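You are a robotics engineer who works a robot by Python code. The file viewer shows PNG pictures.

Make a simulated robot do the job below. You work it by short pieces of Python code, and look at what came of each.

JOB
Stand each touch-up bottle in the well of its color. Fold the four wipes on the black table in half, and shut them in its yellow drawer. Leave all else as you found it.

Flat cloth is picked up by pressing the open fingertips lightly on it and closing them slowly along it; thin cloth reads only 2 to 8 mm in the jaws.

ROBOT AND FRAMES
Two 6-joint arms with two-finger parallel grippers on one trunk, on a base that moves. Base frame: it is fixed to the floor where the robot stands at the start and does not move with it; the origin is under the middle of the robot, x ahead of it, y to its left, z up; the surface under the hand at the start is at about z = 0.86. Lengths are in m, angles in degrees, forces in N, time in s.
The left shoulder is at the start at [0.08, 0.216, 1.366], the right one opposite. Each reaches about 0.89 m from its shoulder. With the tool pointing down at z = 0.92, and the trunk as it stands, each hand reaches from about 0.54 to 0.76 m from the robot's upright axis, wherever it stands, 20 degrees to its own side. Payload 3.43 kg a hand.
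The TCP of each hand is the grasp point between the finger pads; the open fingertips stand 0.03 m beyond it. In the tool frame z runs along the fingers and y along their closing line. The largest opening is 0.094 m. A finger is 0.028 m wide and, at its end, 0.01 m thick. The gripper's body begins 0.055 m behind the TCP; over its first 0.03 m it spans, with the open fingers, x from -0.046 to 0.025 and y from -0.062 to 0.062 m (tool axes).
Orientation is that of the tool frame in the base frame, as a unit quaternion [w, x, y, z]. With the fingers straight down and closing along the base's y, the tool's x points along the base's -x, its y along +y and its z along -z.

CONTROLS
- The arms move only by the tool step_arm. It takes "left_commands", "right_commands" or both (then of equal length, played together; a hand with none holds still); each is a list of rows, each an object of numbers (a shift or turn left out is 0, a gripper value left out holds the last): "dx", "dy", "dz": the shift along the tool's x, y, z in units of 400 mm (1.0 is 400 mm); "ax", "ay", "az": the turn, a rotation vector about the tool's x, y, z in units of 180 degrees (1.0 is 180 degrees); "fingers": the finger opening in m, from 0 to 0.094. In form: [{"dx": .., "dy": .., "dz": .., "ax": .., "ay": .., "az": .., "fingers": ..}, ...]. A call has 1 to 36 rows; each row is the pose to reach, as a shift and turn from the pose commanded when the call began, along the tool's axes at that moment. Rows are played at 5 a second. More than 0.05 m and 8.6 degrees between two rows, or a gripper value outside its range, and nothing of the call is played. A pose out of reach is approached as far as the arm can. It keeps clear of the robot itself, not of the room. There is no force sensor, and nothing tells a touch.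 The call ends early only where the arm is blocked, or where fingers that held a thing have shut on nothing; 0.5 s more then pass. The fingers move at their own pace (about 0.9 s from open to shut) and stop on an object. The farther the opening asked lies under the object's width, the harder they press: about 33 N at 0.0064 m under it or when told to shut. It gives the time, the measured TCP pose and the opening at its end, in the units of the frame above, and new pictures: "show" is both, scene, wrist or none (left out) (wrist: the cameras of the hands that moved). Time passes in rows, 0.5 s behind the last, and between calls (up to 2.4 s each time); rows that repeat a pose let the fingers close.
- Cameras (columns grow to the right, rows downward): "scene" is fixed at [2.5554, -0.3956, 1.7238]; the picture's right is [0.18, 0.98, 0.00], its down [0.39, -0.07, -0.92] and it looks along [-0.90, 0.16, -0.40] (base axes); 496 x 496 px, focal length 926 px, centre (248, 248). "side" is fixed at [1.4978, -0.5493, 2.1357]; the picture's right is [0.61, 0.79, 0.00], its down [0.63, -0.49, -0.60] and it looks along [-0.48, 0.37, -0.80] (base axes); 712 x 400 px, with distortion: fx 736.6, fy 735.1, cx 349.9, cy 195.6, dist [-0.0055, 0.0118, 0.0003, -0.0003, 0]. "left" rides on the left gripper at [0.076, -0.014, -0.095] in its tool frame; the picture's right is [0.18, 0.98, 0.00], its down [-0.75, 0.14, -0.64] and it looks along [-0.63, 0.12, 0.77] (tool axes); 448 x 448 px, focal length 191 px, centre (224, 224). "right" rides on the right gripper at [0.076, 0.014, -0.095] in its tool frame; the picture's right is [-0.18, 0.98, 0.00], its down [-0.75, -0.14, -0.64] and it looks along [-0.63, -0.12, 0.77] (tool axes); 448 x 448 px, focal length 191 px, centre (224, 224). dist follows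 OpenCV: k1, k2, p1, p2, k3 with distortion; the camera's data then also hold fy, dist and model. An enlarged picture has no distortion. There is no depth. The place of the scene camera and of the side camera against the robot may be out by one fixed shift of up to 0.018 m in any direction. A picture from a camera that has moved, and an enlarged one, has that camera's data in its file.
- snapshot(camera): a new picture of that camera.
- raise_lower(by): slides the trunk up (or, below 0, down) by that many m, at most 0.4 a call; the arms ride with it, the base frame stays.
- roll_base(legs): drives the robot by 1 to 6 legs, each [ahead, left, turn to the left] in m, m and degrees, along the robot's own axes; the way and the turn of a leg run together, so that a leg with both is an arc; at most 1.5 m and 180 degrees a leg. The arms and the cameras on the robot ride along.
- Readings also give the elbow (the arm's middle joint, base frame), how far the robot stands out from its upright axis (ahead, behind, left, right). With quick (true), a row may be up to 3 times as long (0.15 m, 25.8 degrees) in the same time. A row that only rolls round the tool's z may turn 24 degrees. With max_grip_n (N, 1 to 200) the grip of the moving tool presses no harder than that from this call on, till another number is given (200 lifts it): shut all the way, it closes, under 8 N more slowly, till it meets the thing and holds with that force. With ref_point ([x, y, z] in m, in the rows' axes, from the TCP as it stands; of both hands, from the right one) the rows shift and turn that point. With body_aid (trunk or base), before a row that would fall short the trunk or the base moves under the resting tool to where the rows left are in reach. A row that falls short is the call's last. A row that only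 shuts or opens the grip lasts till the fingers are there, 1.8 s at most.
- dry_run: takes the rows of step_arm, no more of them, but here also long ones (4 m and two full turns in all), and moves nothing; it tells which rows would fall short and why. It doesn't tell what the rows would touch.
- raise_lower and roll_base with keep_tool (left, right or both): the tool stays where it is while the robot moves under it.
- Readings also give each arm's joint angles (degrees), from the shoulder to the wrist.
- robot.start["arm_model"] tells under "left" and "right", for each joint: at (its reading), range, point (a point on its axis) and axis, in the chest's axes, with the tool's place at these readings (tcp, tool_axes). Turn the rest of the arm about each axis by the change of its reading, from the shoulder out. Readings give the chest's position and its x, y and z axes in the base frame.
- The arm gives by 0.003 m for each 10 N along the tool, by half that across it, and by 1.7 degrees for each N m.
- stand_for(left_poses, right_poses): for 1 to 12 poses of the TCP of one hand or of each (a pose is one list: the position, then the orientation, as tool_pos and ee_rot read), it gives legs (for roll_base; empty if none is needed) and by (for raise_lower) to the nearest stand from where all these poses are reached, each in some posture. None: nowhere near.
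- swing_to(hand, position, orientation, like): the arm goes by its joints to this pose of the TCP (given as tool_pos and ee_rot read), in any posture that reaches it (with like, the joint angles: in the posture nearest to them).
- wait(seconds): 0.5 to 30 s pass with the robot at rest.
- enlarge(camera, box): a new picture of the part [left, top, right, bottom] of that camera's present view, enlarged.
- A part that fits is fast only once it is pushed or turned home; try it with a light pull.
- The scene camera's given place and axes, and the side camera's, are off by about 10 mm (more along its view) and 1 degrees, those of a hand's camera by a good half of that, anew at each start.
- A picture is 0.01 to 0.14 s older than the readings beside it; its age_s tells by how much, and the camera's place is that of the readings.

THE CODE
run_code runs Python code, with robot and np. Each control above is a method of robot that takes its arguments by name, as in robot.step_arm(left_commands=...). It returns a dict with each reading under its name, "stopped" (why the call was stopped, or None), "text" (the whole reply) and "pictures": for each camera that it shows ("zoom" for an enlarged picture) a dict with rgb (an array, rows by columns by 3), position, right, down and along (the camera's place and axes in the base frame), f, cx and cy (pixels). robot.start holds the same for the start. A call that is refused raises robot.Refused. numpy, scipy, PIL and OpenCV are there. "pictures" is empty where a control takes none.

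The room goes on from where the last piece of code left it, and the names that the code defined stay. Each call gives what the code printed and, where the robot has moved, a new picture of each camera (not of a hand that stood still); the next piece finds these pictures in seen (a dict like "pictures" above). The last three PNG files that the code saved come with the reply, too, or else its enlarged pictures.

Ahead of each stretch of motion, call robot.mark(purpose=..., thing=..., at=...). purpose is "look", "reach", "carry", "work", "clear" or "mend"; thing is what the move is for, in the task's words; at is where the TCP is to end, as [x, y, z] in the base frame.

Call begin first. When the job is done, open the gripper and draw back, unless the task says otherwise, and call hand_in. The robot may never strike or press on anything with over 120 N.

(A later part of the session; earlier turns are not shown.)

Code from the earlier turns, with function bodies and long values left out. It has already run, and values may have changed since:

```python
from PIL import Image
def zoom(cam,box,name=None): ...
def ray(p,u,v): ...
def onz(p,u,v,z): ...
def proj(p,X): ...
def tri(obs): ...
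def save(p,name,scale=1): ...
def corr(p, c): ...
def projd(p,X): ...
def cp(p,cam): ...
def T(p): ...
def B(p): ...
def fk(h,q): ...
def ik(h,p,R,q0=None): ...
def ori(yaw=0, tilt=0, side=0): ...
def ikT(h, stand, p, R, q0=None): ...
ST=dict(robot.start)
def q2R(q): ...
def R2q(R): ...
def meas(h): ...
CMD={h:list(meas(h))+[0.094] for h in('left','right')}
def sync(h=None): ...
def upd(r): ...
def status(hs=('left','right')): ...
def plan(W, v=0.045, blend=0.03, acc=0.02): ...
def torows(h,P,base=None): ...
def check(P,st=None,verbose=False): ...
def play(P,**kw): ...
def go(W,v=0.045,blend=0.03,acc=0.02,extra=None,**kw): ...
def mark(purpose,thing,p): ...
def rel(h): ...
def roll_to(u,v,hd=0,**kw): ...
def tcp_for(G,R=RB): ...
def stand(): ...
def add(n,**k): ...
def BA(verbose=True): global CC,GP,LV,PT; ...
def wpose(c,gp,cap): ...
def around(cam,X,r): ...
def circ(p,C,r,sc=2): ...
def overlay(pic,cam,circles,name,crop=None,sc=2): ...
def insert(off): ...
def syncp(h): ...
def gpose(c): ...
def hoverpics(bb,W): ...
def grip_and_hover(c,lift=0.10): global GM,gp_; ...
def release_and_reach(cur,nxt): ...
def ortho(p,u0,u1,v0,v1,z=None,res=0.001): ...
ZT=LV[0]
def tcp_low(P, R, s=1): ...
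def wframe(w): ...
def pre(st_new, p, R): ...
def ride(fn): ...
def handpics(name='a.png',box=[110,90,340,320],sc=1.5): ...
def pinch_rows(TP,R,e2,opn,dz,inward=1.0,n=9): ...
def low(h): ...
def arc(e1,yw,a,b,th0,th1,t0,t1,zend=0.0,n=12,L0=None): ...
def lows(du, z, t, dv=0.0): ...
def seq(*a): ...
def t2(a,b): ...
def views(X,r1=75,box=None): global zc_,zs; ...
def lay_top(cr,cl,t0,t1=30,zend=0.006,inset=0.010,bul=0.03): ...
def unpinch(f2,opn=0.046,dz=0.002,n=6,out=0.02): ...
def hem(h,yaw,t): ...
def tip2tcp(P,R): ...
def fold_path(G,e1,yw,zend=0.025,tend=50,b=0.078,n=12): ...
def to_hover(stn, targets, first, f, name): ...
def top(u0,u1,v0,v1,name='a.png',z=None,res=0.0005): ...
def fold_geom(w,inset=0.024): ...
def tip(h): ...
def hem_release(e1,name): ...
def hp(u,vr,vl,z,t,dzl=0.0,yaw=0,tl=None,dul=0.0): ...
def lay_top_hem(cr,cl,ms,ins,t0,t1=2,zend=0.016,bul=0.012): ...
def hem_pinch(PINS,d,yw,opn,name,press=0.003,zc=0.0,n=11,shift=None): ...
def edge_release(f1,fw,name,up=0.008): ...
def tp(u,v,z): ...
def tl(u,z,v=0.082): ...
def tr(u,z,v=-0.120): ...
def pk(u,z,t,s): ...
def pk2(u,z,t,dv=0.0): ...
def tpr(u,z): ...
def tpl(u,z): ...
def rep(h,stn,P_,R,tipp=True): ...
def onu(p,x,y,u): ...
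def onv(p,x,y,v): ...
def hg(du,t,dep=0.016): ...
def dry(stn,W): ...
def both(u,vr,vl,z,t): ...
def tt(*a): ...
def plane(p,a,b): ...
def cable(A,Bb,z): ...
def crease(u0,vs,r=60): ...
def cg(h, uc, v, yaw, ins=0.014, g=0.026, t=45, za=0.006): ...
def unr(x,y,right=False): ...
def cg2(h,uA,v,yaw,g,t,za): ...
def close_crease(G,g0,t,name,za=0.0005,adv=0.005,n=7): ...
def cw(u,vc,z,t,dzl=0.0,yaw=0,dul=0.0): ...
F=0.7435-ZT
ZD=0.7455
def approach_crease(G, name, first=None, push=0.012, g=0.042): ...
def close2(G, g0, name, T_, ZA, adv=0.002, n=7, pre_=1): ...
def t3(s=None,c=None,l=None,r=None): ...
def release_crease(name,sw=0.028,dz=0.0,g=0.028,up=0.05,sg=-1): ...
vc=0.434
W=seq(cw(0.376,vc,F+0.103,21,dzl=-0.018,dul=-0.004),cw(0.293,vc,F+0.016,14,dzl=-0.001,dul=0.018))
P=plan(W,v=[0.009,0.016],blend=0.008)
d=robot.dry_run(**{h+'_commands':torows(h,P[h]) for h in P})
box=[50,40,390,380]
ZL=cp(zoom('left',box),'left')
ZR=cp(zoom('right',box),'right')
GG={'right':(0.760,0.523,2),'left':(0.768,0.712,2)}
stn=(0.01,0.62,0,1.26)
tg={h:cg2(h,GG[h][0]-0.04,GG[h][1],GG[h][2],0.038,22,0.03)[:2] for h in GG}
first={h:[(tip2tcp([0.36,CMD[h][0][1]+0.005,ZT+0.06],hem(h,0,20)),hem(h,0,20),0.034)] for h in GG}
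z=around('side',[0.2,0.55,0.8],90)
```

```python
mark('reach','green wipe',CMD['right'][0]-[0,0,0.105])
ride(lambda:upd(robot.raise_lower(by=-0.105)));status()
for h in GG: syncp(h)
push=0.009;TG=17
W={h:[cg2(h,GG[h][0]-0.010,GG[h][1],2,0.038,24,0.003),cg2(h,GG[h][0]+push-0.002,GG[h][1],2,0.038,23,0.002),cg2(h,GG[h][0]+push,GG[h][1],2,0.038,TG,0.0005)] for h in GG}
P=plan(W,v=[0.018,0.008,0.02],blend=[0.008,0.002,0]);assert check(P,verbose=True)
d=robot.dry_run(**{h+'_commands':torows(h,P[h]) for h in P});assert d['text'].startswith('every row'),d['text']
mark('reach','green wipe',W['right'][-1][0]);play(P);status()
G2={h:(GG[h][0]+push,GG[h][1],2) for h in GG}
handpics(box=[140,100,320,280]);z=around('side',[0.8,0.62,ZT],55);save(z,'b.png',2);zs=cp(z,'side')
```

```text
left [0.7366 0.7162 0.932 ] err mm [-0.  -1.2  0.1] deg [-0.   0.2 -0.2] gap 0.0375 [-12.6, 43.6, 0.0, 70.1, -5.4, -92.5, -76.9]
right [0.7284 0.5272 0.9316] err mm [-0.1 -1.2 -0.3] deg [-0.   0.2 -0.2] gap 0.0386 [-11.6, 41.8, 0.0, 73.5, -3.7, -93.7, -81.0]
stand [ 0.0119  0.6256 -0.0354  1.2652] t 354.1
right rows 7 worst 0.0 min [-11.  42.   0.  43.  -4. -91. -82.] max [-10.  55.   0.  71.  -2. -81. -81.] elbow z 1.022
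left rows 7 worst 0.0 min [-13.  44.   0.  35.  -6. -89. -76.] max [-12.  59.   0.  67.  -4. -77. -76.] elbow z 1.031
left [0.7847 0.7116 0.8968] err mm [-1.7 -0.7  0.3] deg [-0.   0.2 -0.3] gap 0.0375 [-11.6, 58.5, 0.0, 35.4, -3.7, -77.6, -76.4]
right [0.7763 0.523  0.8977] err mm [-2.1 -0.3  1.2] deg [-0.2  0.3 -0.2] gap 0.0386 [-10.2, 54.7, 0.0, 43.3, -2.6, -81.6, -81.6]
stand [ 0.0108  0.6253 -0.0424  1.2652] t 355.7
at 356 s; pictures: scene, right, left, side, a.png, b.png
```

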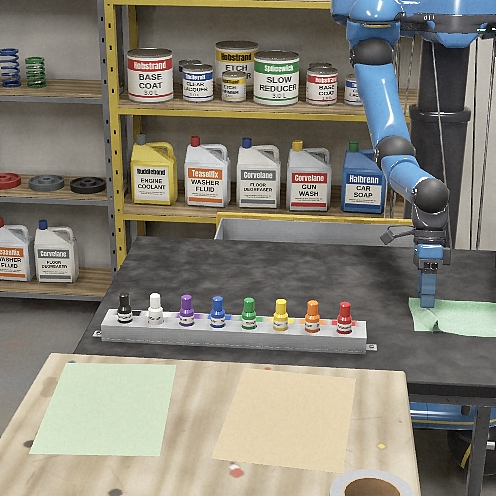

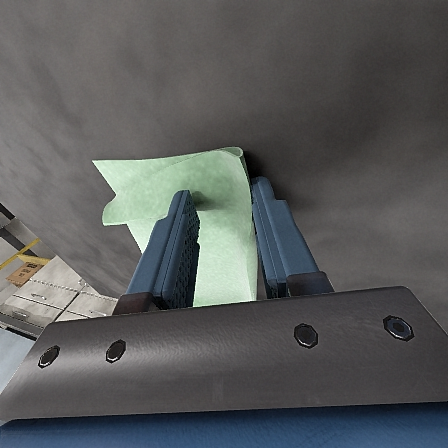

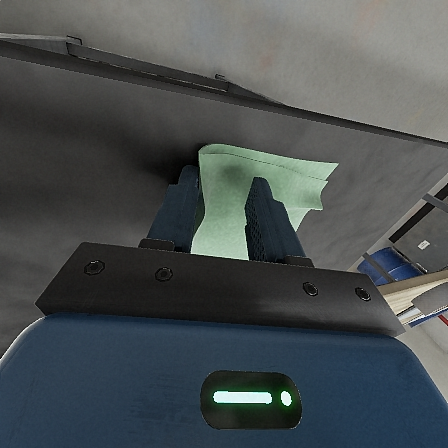

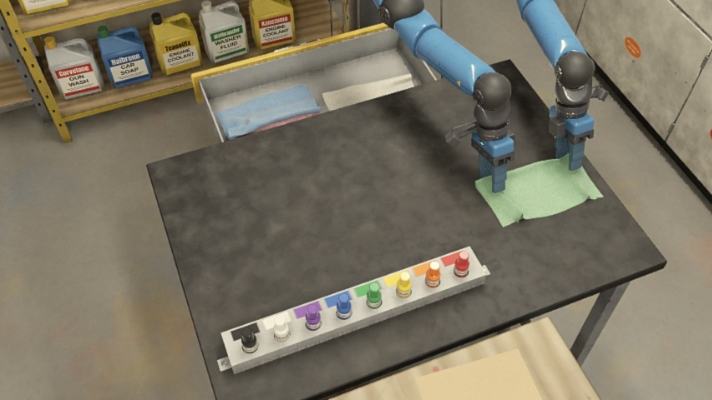

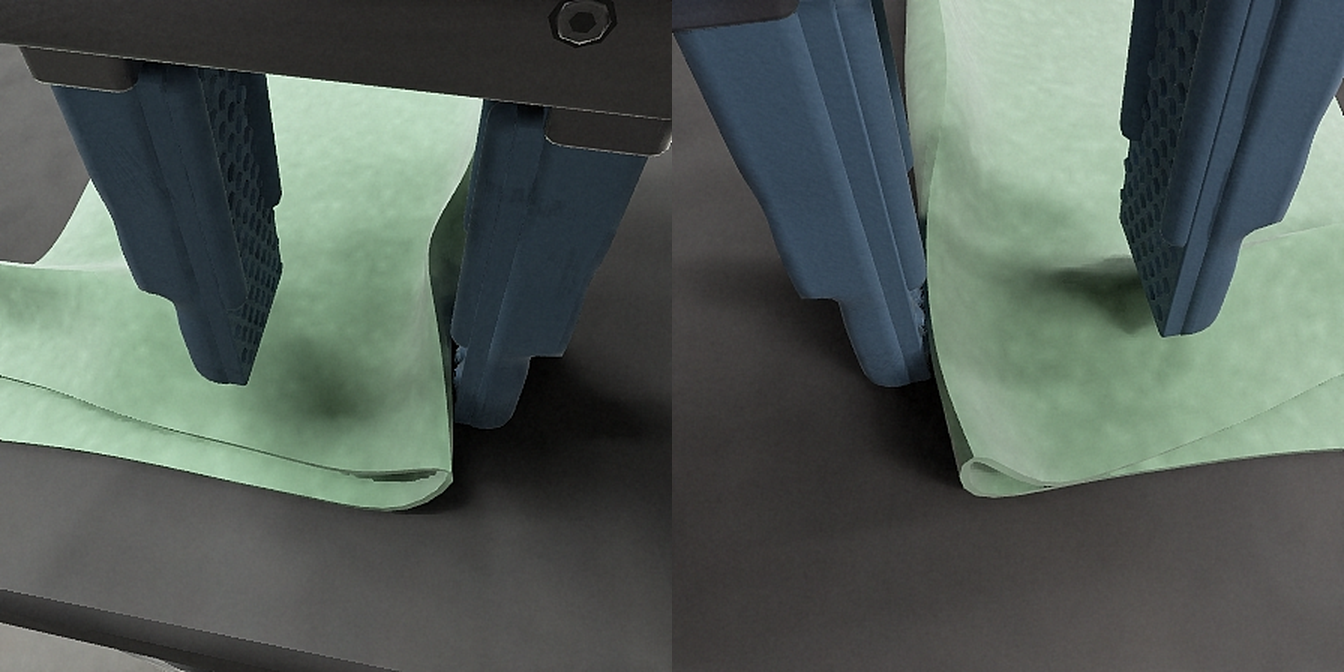

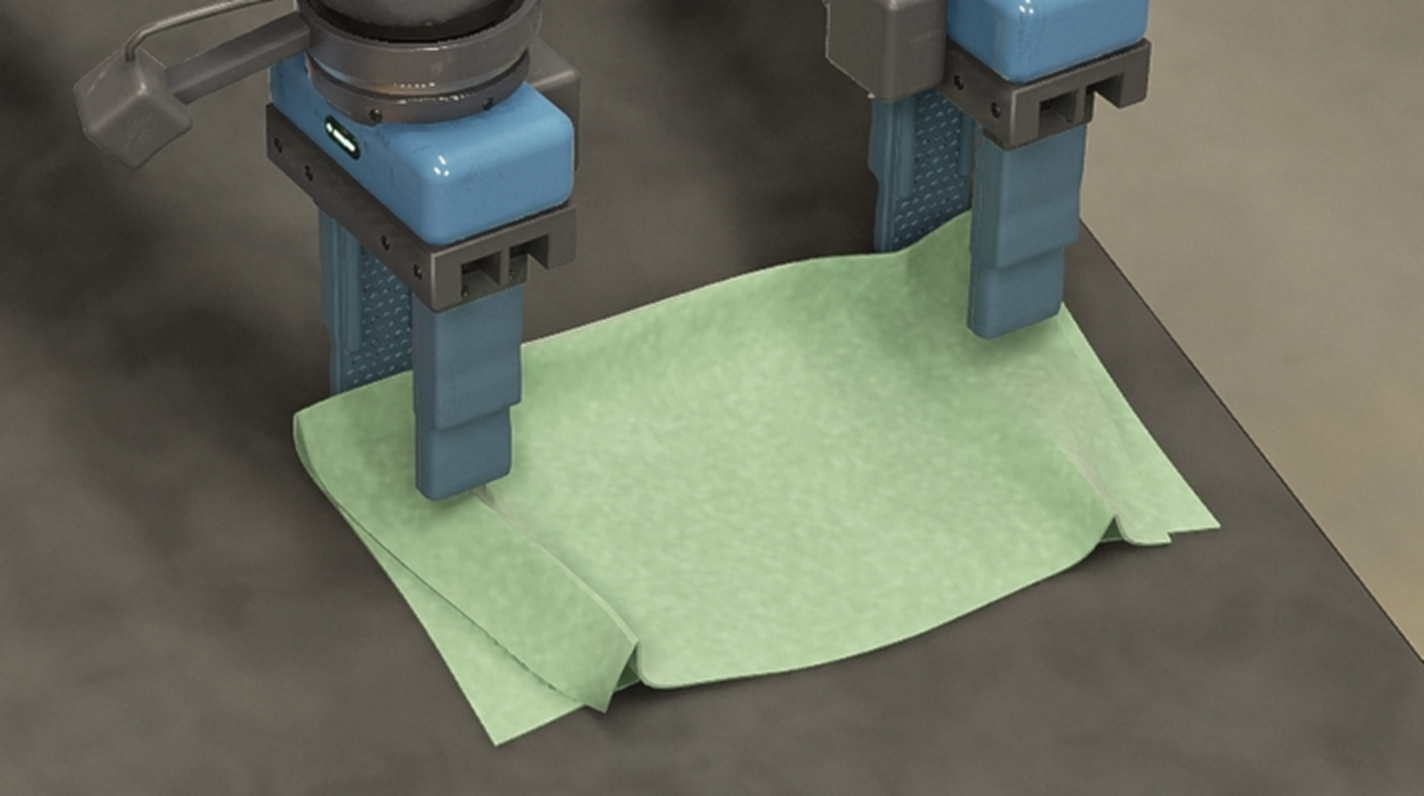

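```python
close2(G2,0.038,'green wipe',{'right':TG,'left':TG},{'right':(0.0005,0.002),'left':(0.0005,0.002)},adv=0.003,pre_=0)
handpics(box=[110,90,340,320]);z=around('side',[0.8,0.62,ZT],55);save(z,'b.png',2);zs=cp(z,'side')
```

```text
left [0.7726 0.7109 0.8923] err mm [-0.6 -0.8 -0.7] deg [-0.   0.2 -0.3] gap 0.0024 [-11.9, 54.1, 0.0, 43.6, -3.9, -81.4, -76.3]
right [0.7651 0.5219 0.8924] err mm [-0.  -0.9 -0.6] deg [ 0.   0.1 -0.2] gap 0.0024 [-10.2, 50.9, 0.0, 50.0, -2.4, -84.1, -81.7]
stand [ 0.0121  0.6254 -0.0369  1.2651] t 357.4
at 357 s; pictures: scene, right, left, side, a.png, b.png
```

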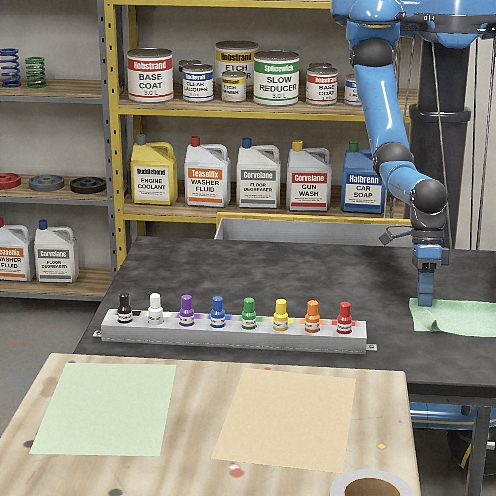

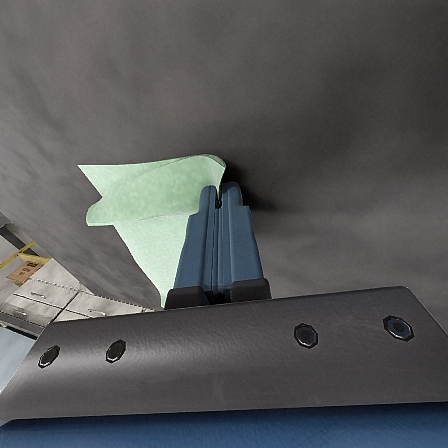

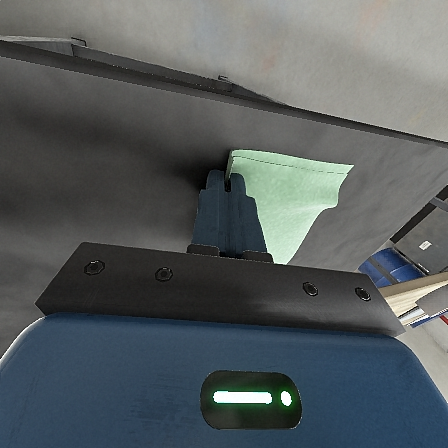

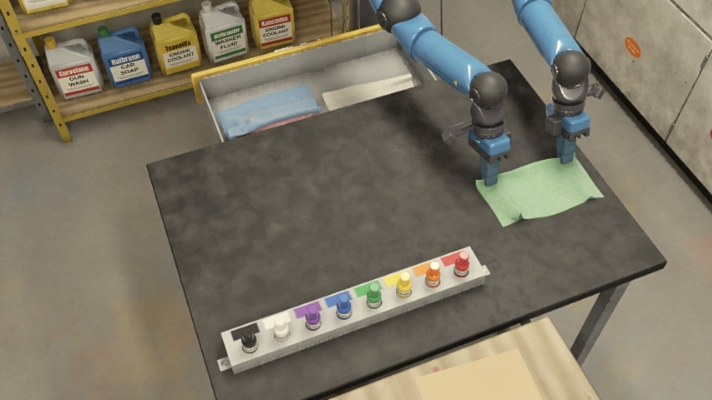

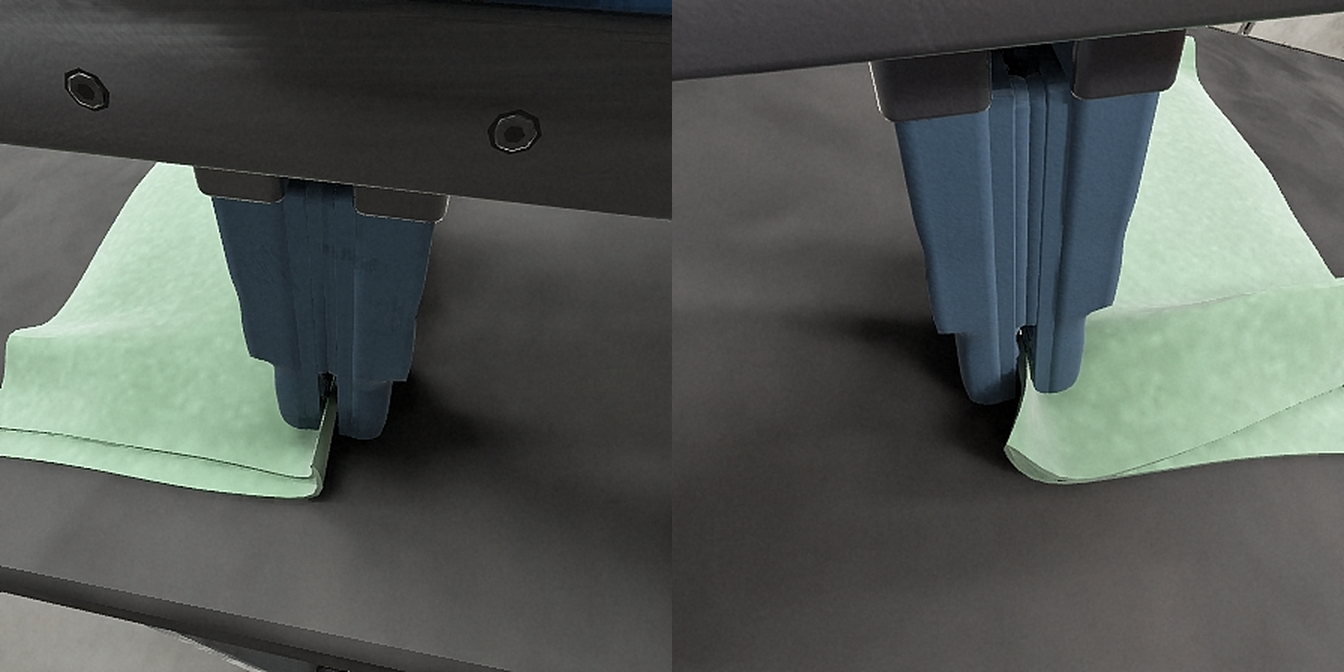

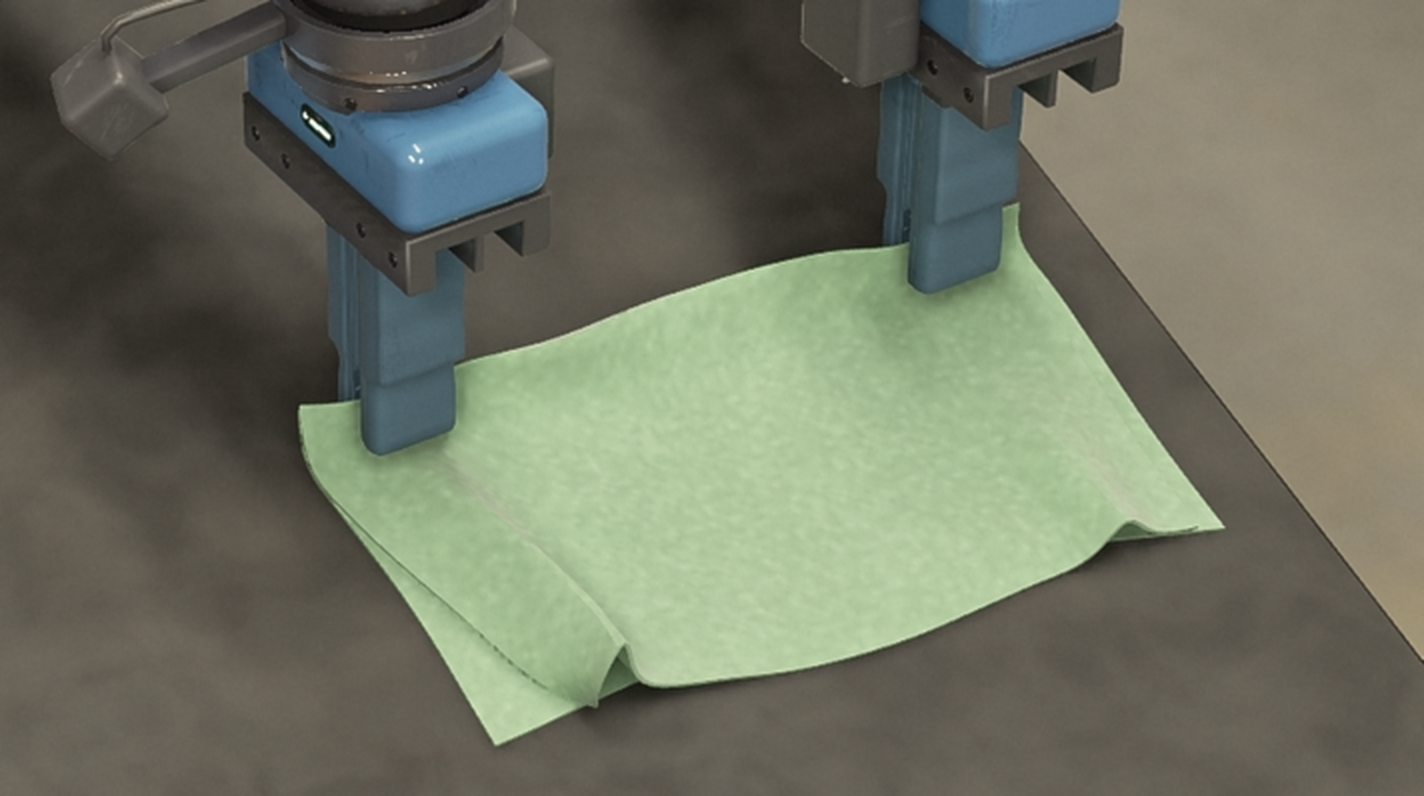

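```python
mark('carry','green wipe',CMD['right'][0]+[0,0,0.104])
ride(lambda:upd(robot.raise_lower(by=0.104)));status()
assert min(ST['left_finger_gap'],ST['right_finger_gap'])>0.0015
for h in GG: syncp(h)
OFF=(-0.0945,0.0945);stn=(-0.085,0.454,0,stand()[3])
tgt=cw(0.47,0.48,0.165,29)
W={h:[cw(0.745,0.622,0.16,25,dul=0.004,yaw=1)[h],(*pre(stn,*tgt[h][:2]),0.0)] for h in tgt}
P=plan(W,v=[0.025,0.03],blend=0.03);assert check(P,verbose=True)
d=robot.dry_run(**{h+'_commands':torows(h,P[h]) for h in P});assert d['text'].startswith('every row'),d['text']
mark('carry','green wipe',tgt['right'][0]);play(P)
ride(lambda:roll_to(*stn[:3]));status();print(ST['stopped'])
views([0.47,0.48,ZT+0.08],80);handpics(box=[110,50,340,280])
```

```text
left [0.7728 0.7115 0.9946] err mm [-0.7 -0.2 -2.1] deg [ 0.   0.3 -0.3] gap 0.0024 [-11.9, 54.1, 0.0, 43.4, -3.9, -81.3, -76.4]
right [0.7647 0.5224 0.9954] err mm [-0.9 -0.4 -1.3] deg [-0.1  0.2 -0.2] gap 0.0024 [-10.3, 50.8, 0.0, 50.1, -2.5, -84.2, -81.7]
stand [ 0.0125  0.6254 -0.0369  1.3688] t 359.2
right rows 10 worst 0.0 min [ -22.   17.    0.   57.  -11. -108.  -82.] max [-11.  48.   0. 118.  -3. -86. -74.] elbow z 1.033
left rows 10 worst 0.0 min [ -15.   15.    0.   52.   -7. -108.  -79.] max [-12.  51.   0. 122.  -4. -84. -76.] elbow z 1.028
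left [0.4557 0.5776 1.0554] err mm [0.6 0.6 2.4] deg [ 0.2  0.2 -0.1] gap 0.0024 [-14.7, 15.2, 0.0, 121.7, -7.5, -108.8, -79.7]
right [0.4568 0.3891 1.0546] err mm [1.2 1.1 1.6] deg [-0.1  0.1 -0.1] gap 0.0024 [-22.3, 17.3, 0.0, 118.2, -11.2, -108.2, -73.8]
stand [-0.0852  0.455   0.1536  1.3688] t 364.5
None
at 365 s; pictures: scene, right, left, side, b.png, c.png, a.png
```

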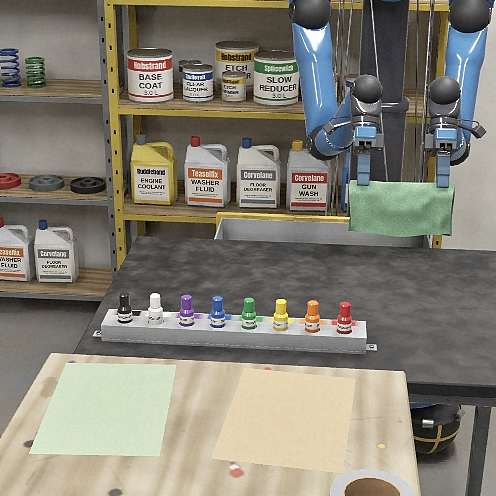

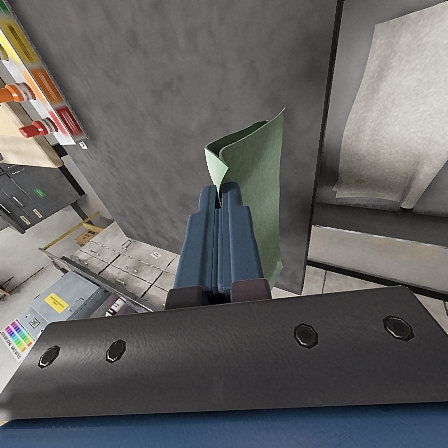

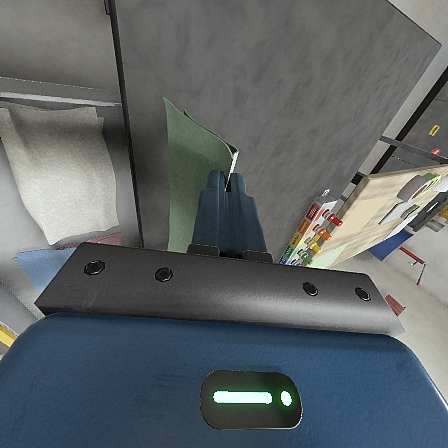

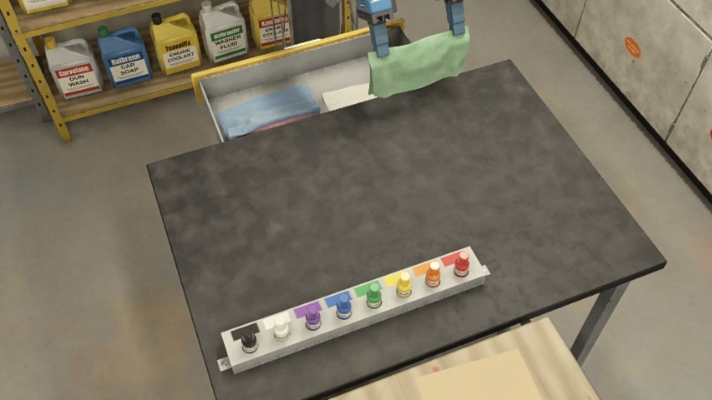

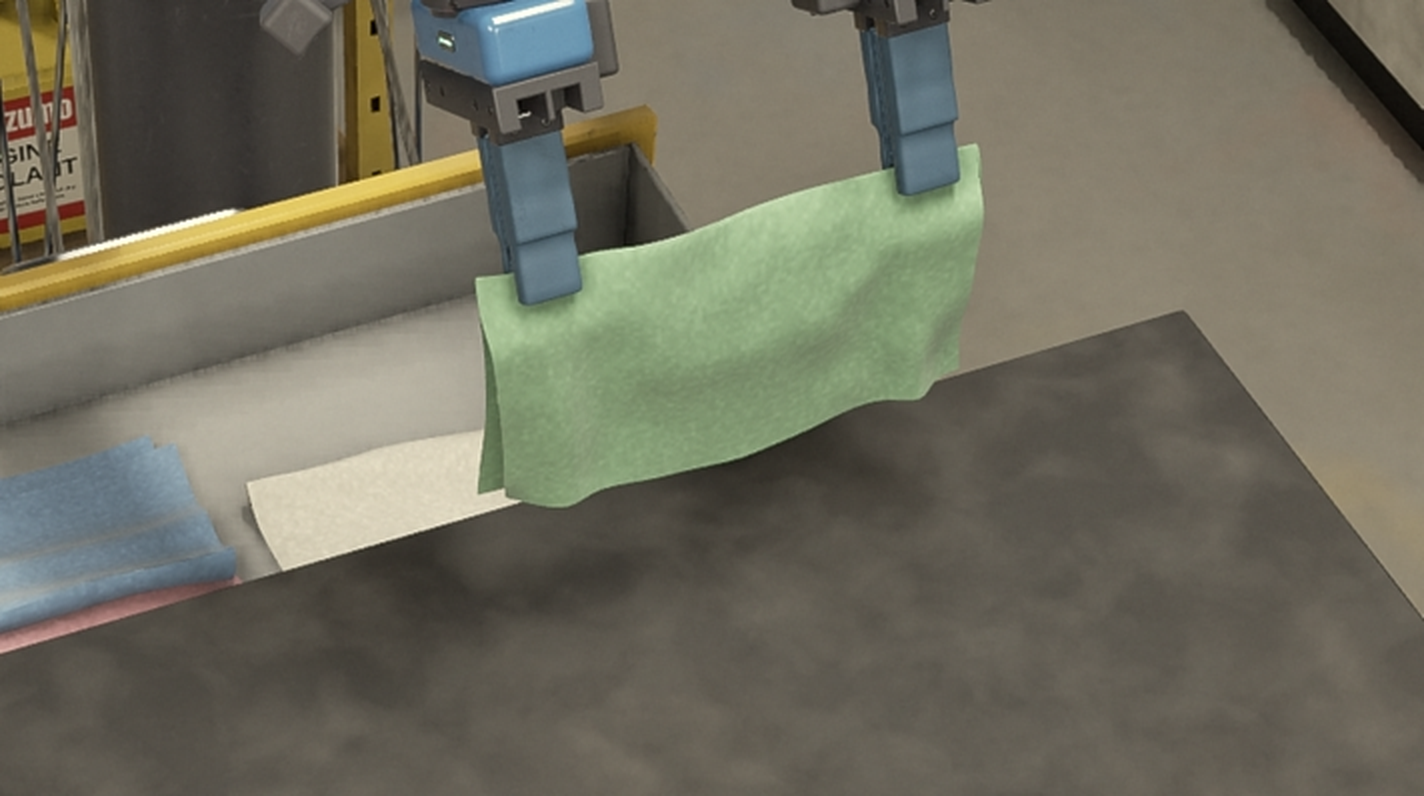

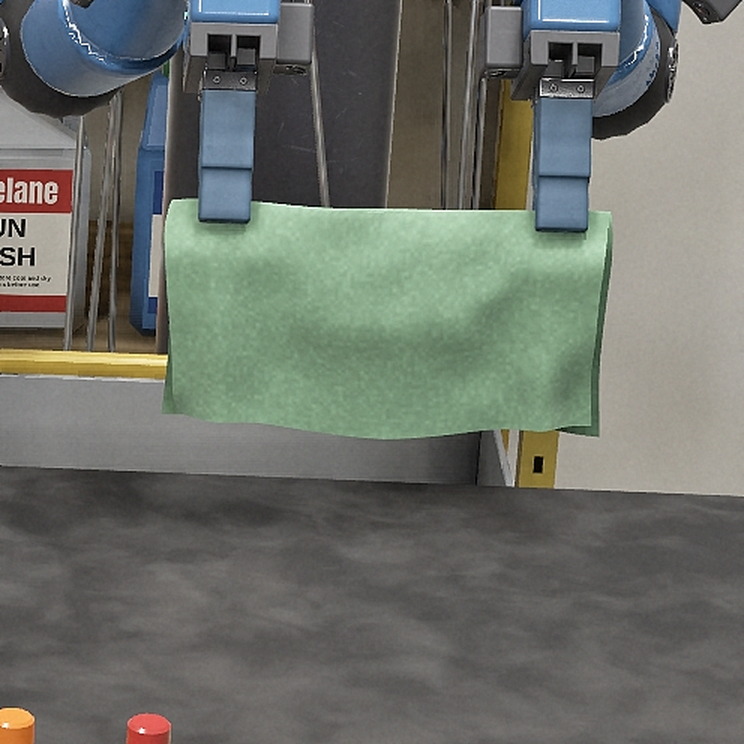

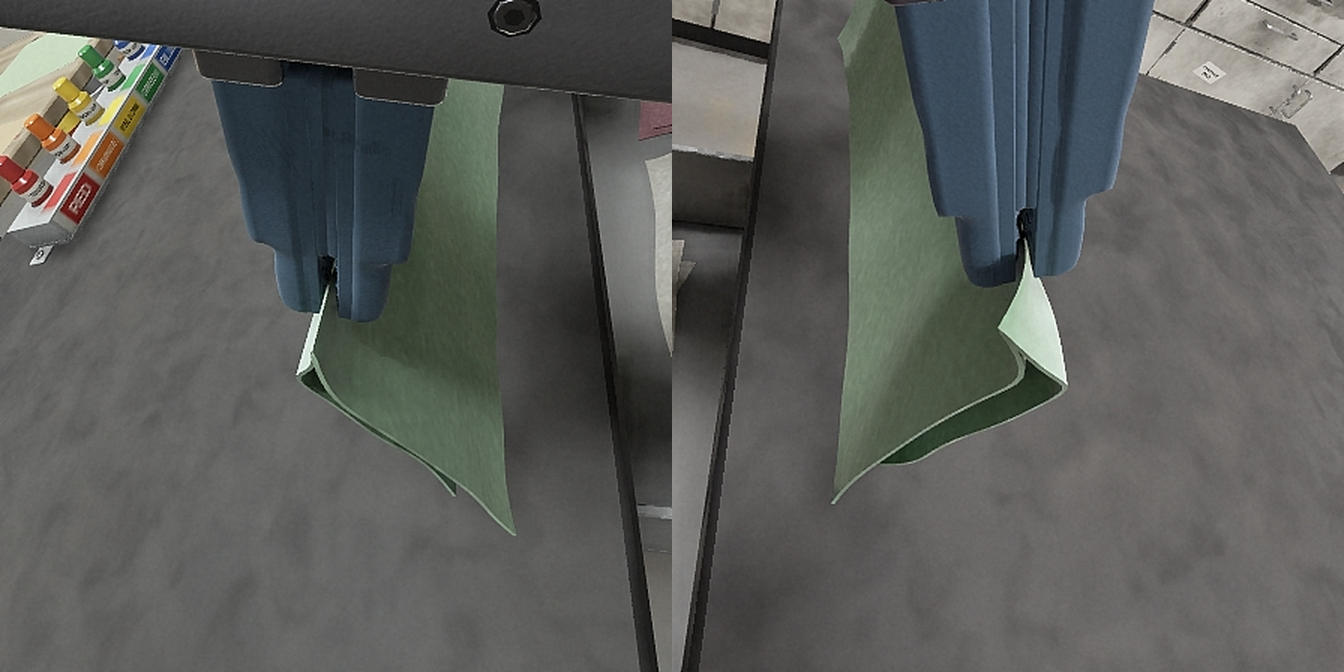

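```python
box=[110,50,340,280];ZL=cp(zoom('left',box),'left');ZR=cp(zoom('right',box),'right')
print('top r',t3((505,496),(173,413)));print('bot r',t3((478,493),(163,413),r=(833,503)))
print('top l',t3(None,(590,426),l=(455,495)));print('bot l',t3(None,(599,437),l=(515,535)))
print('mid',t3((735,461),(390,439)),'apex r',t3((477,278),(170,200)),'apex l',t3((977,144),(611,212)))
print(tip('right')-[0,0,ZT],tip('left')-[0,0,ZT])
```

```text
top r (array([0.4788, 0.3683, 0.0543]), 0.0014)
bot r (array([0.4621, 0.3619, 0.0458]), 0.0012)
top l (array([0.4787, 0.6034, 0.0557]), 0.0005)
bot l (array([0.4615, 0.6114, 0.0425]), 0.0007)
mid (array([0.4856, 0.4883, 0.0435]), 0.0033) apex r (array([0.4603, 0.3602, 0.1764]), 0.0008) apex l (array([0.4658, 0.6059, 0.1799]), 0.0001)
[0.4701 0.388  0.165 ] [0.4696 0.577  0.165 ]
at 365 s; pictures: 625_zoom.png, 626_zoom.png
```

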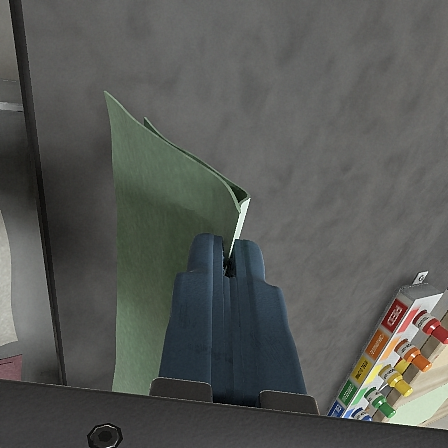

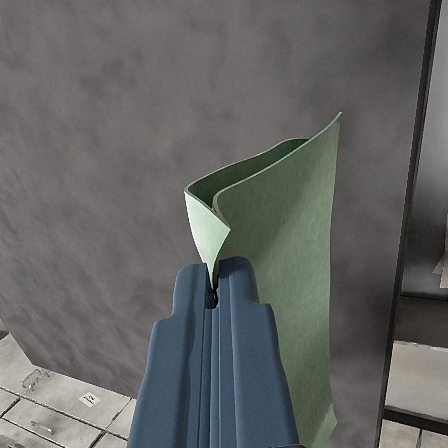

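```python
vc=0.434
for h in GG: syncp(h)
W=seq(cw(0.385,vc+0.016,0.158,30),cw(0.232,vc,F+0.180,15),cw(0.198,vc,F+0.140,7),cw(0.208,vc,F+0.120,4),cw(0.232,vc,F+0.103,3),cw(0.309,vc,F+0.030,2))
P=plan(W,v=[0.028,0.03,0.016,0.009,0.011,0.016],blend=[0.04,0.025,0.008,0.006,0.008,0]);assert check(P,verbose=True)
d=robot.dry_run(**{h+'_commands':torows(h,P[h]) for h in P});print(d['text'][:400]);assert d['text'].startswith('every row')
mark('carry','green wipe',W['right'][-1][0]);play(P);status()
handpics(box=[70,50,370,350]);z=around('side',[0.26,0.44,0.76],55);save(z,'b.png',2);zs=cp(z,'side')
```

```text
right rows 25 worst 0.0 min [ -30.  -22.    0.  103.  -12. -111.  -74.] max [-18.  15.   0. 141.  -1. -95. -62.] elbow z 1.005
left rows 25 worst 0.0 min [ -39.  -18.    0.  100.  -13. -112.  -79.] max [-16.  13.   0. 138.  -1. -95. -53.] elbow z 1.005
every row is in reach
left [0.3068 0.5305 0.8041] err mm [-1.1  2.   0.6] deg [ 0.1  0.3 -0.2] gap 0.0024 [-25.0, -3.0, 0.0, 100.4, -1.0, -95.9, -65.4]
right [0.3072 0.3393 0.8036] err mm [-0.7 -0.2  0.1] deg [-0.2  0.1  0.1] gap 0.0024 [-17.9, -5.7, 0.0, 103.0, -0.8, -95.6, -72.1]
stand [-0.085   0.4558  0.1661  1.3688] t 371.2
at 371 s; pictures: scene, right, left, side, a.png, b.png
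```

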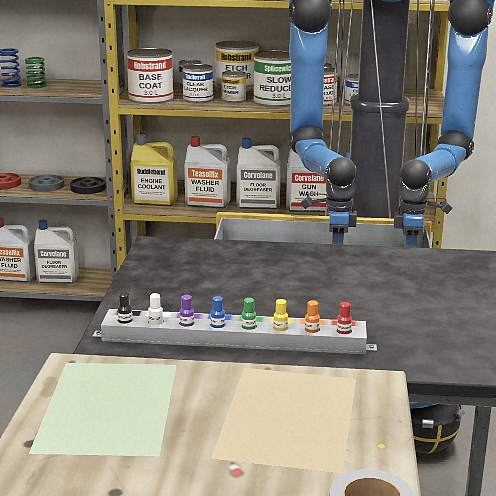

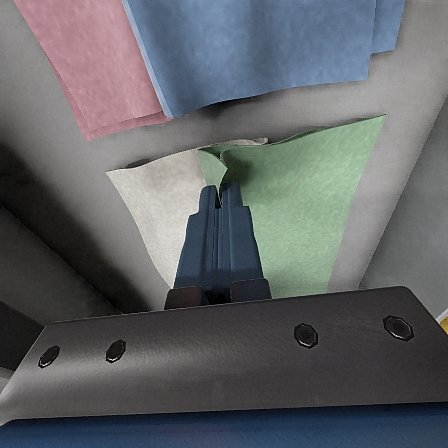

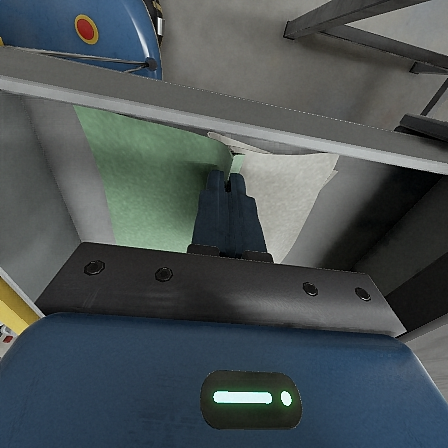

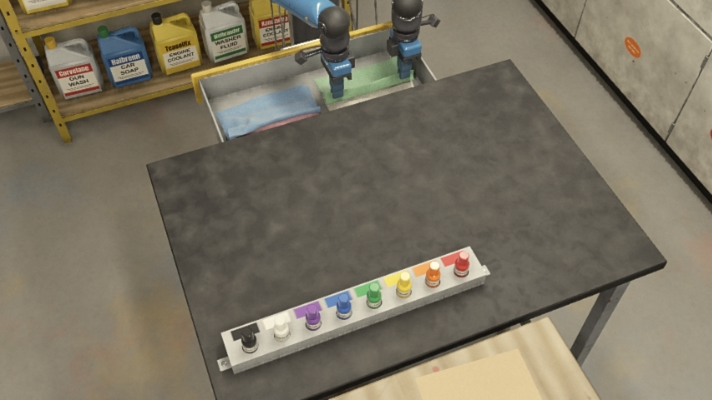

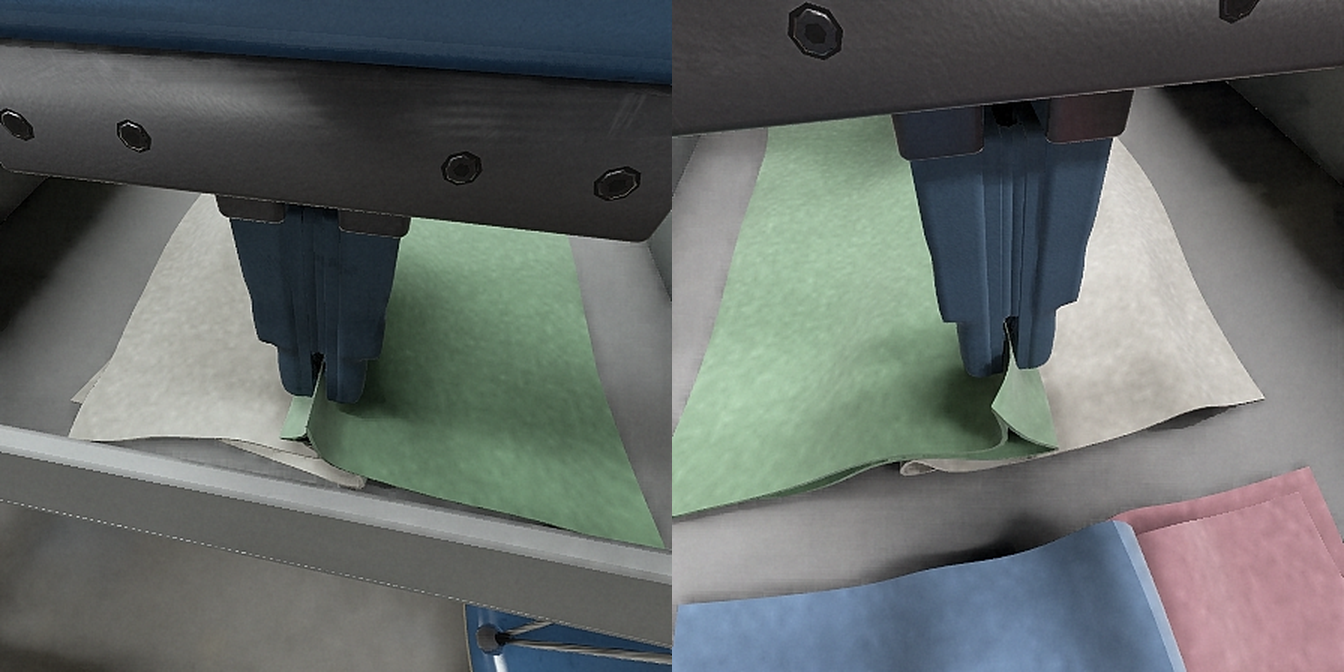

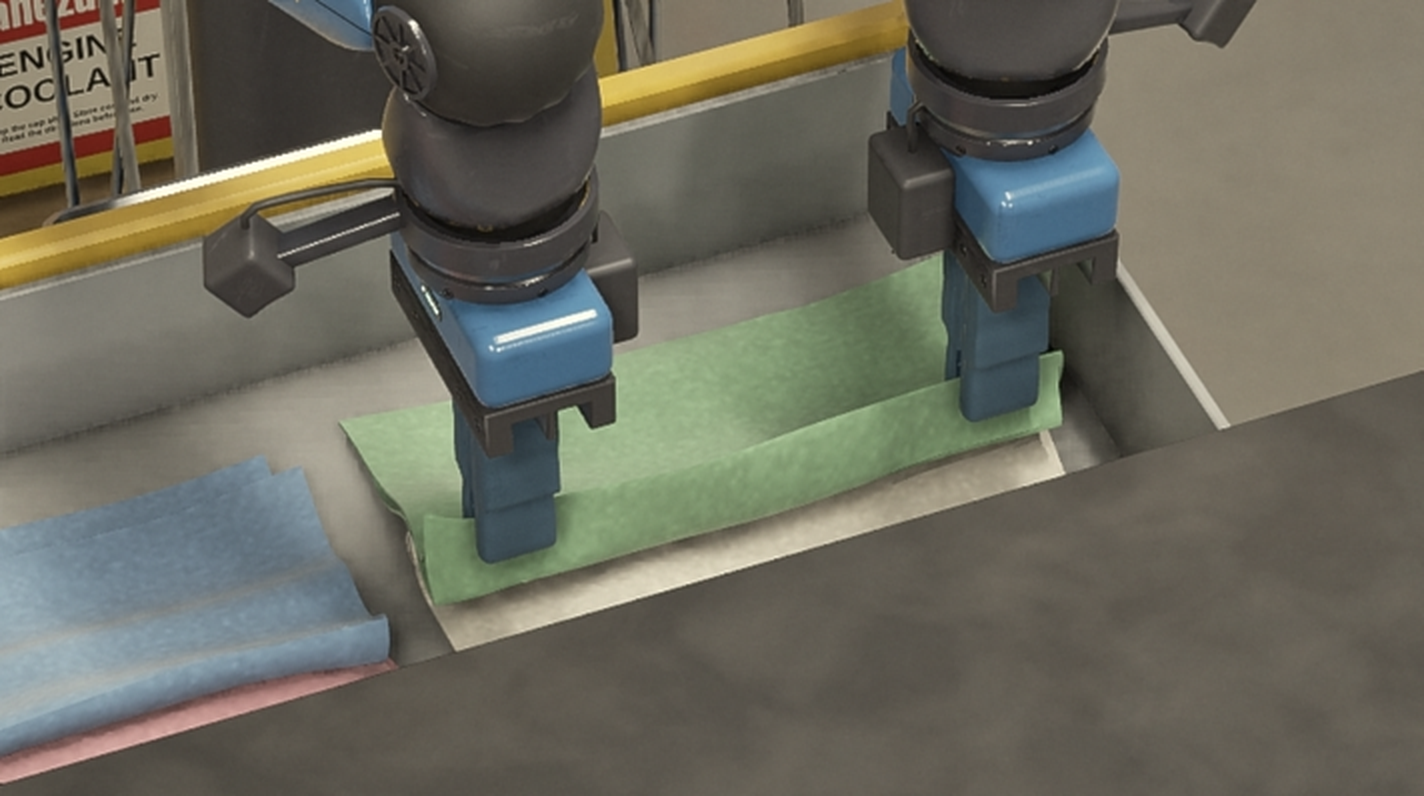

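```python
release_crease('green wipe',sw=0.024,dz=-0.004,sg=1,up=0.07)
handpics(box=[20,30,420,430]);z=around('side',[0.26,0.32,0.76],85);save(z,'b.png',2);zs=cp(z,'side')
```

```text
left [0.3366 0.53   0.8737] err mm [-1.3  1.5  0.2] deg [ 0.1  0.3 -0.2] gap 0.0284 [-23.2, 2.5, 0.0, 106.9, -1.0, -107.8, -67.4]
right [0.3377 0.3393 0.8734] err mm [-0.2 -0.2 -0.1] deg [-0.2  0.1  0.1] gap 0.0284 [-16.4, 0.1, 0.0, 109.6, -0.7, -107.8, -73.8]
stand [-0.0844  0.4557  0.1661  1.3688] t 373.7
at 374 s; pictures: scene, right, left, side, a.png, b.png
```

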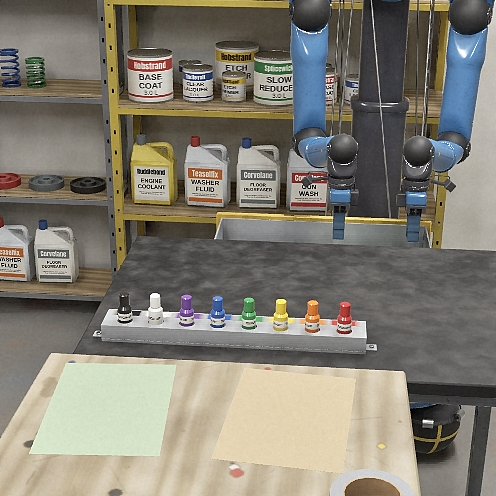

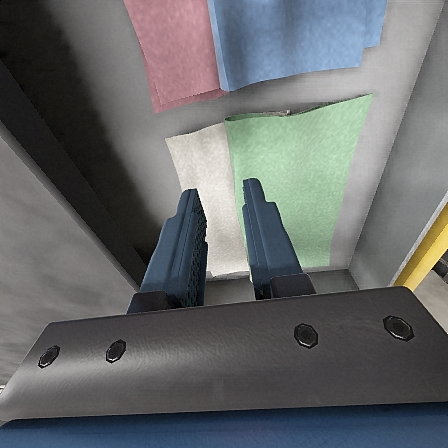

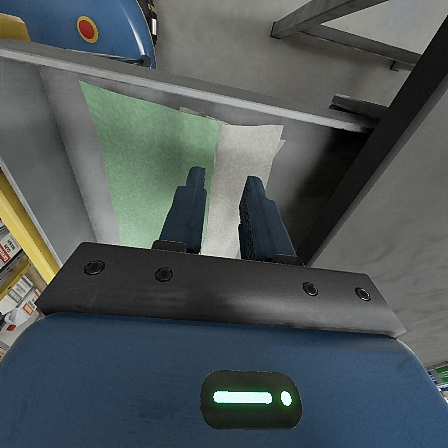

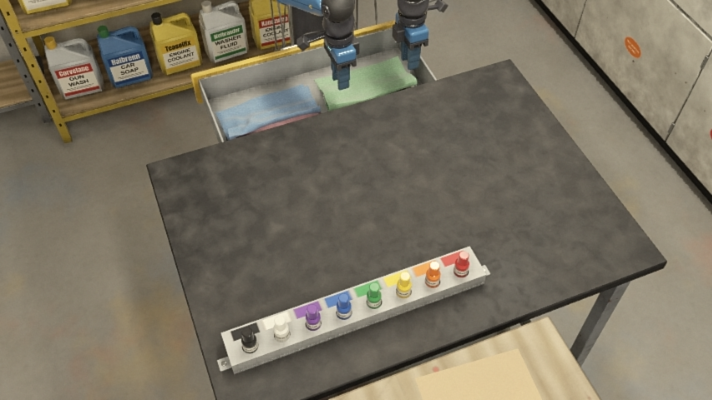

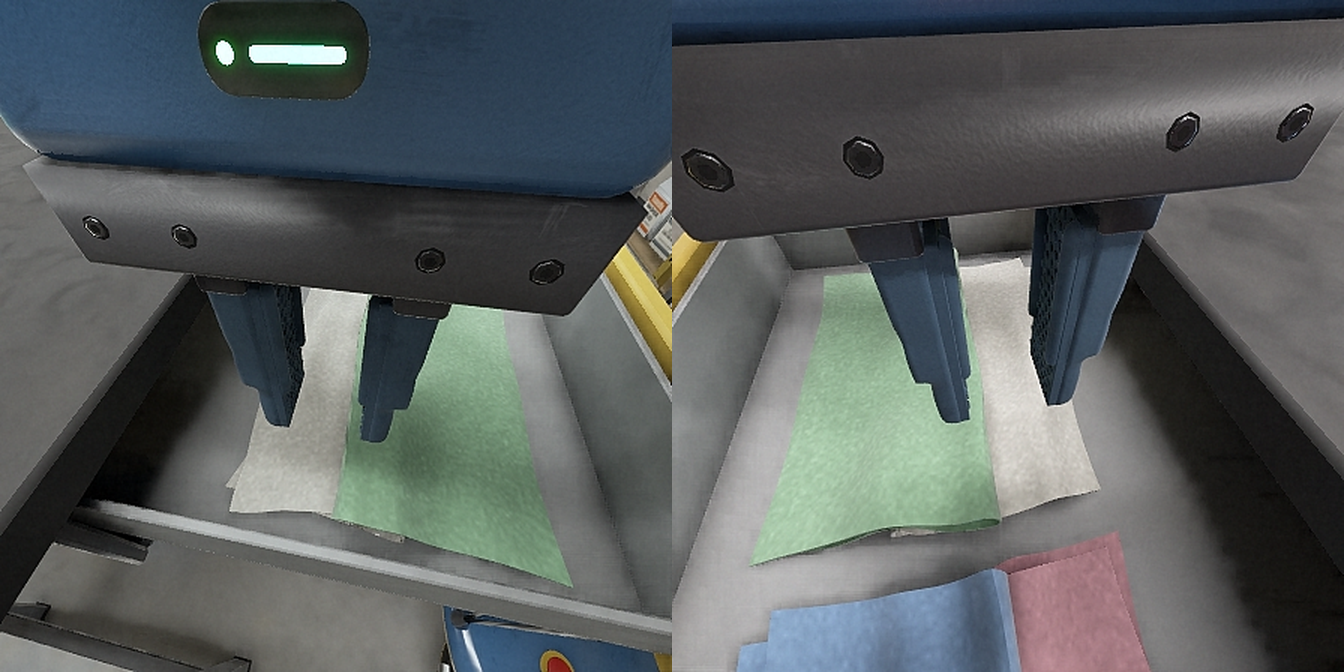

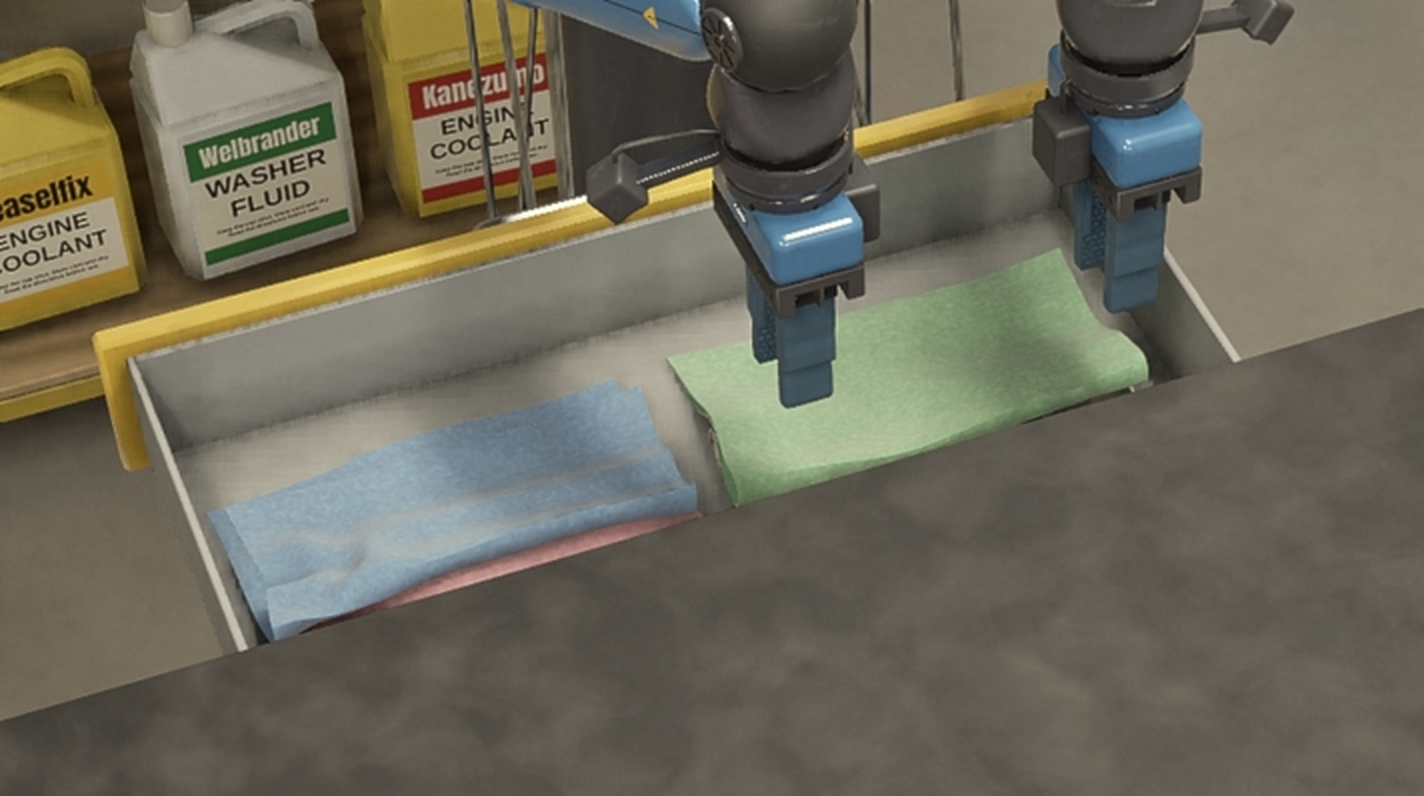

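```python
z=zoom('right',[215,60,395,160]);ZR2=cp(z,'right');a=np.asarray(z['rgb']).astype(float)
Image.fromarray((255*(a/255)**0.8).astype('uint8')).rotate(180).resize((1100,1100),Image.LANCZOS).save('a.png')
z=around('side',[0.25,0.315,0.755],22);save(z,'b.png',2);zs=cp(z,'side')
z=zoom('right',[320,70,390,140]);a=np.asarray(z['rgb']).astype(float)
Image.fromarray((255*(a/255)**0.8).astype('uint8')).rotate(180).resize((700,700),Image.LANCZOS).save('c.png')
```

```text
at 374 s; pictures: a.png, b.png, c.png
```

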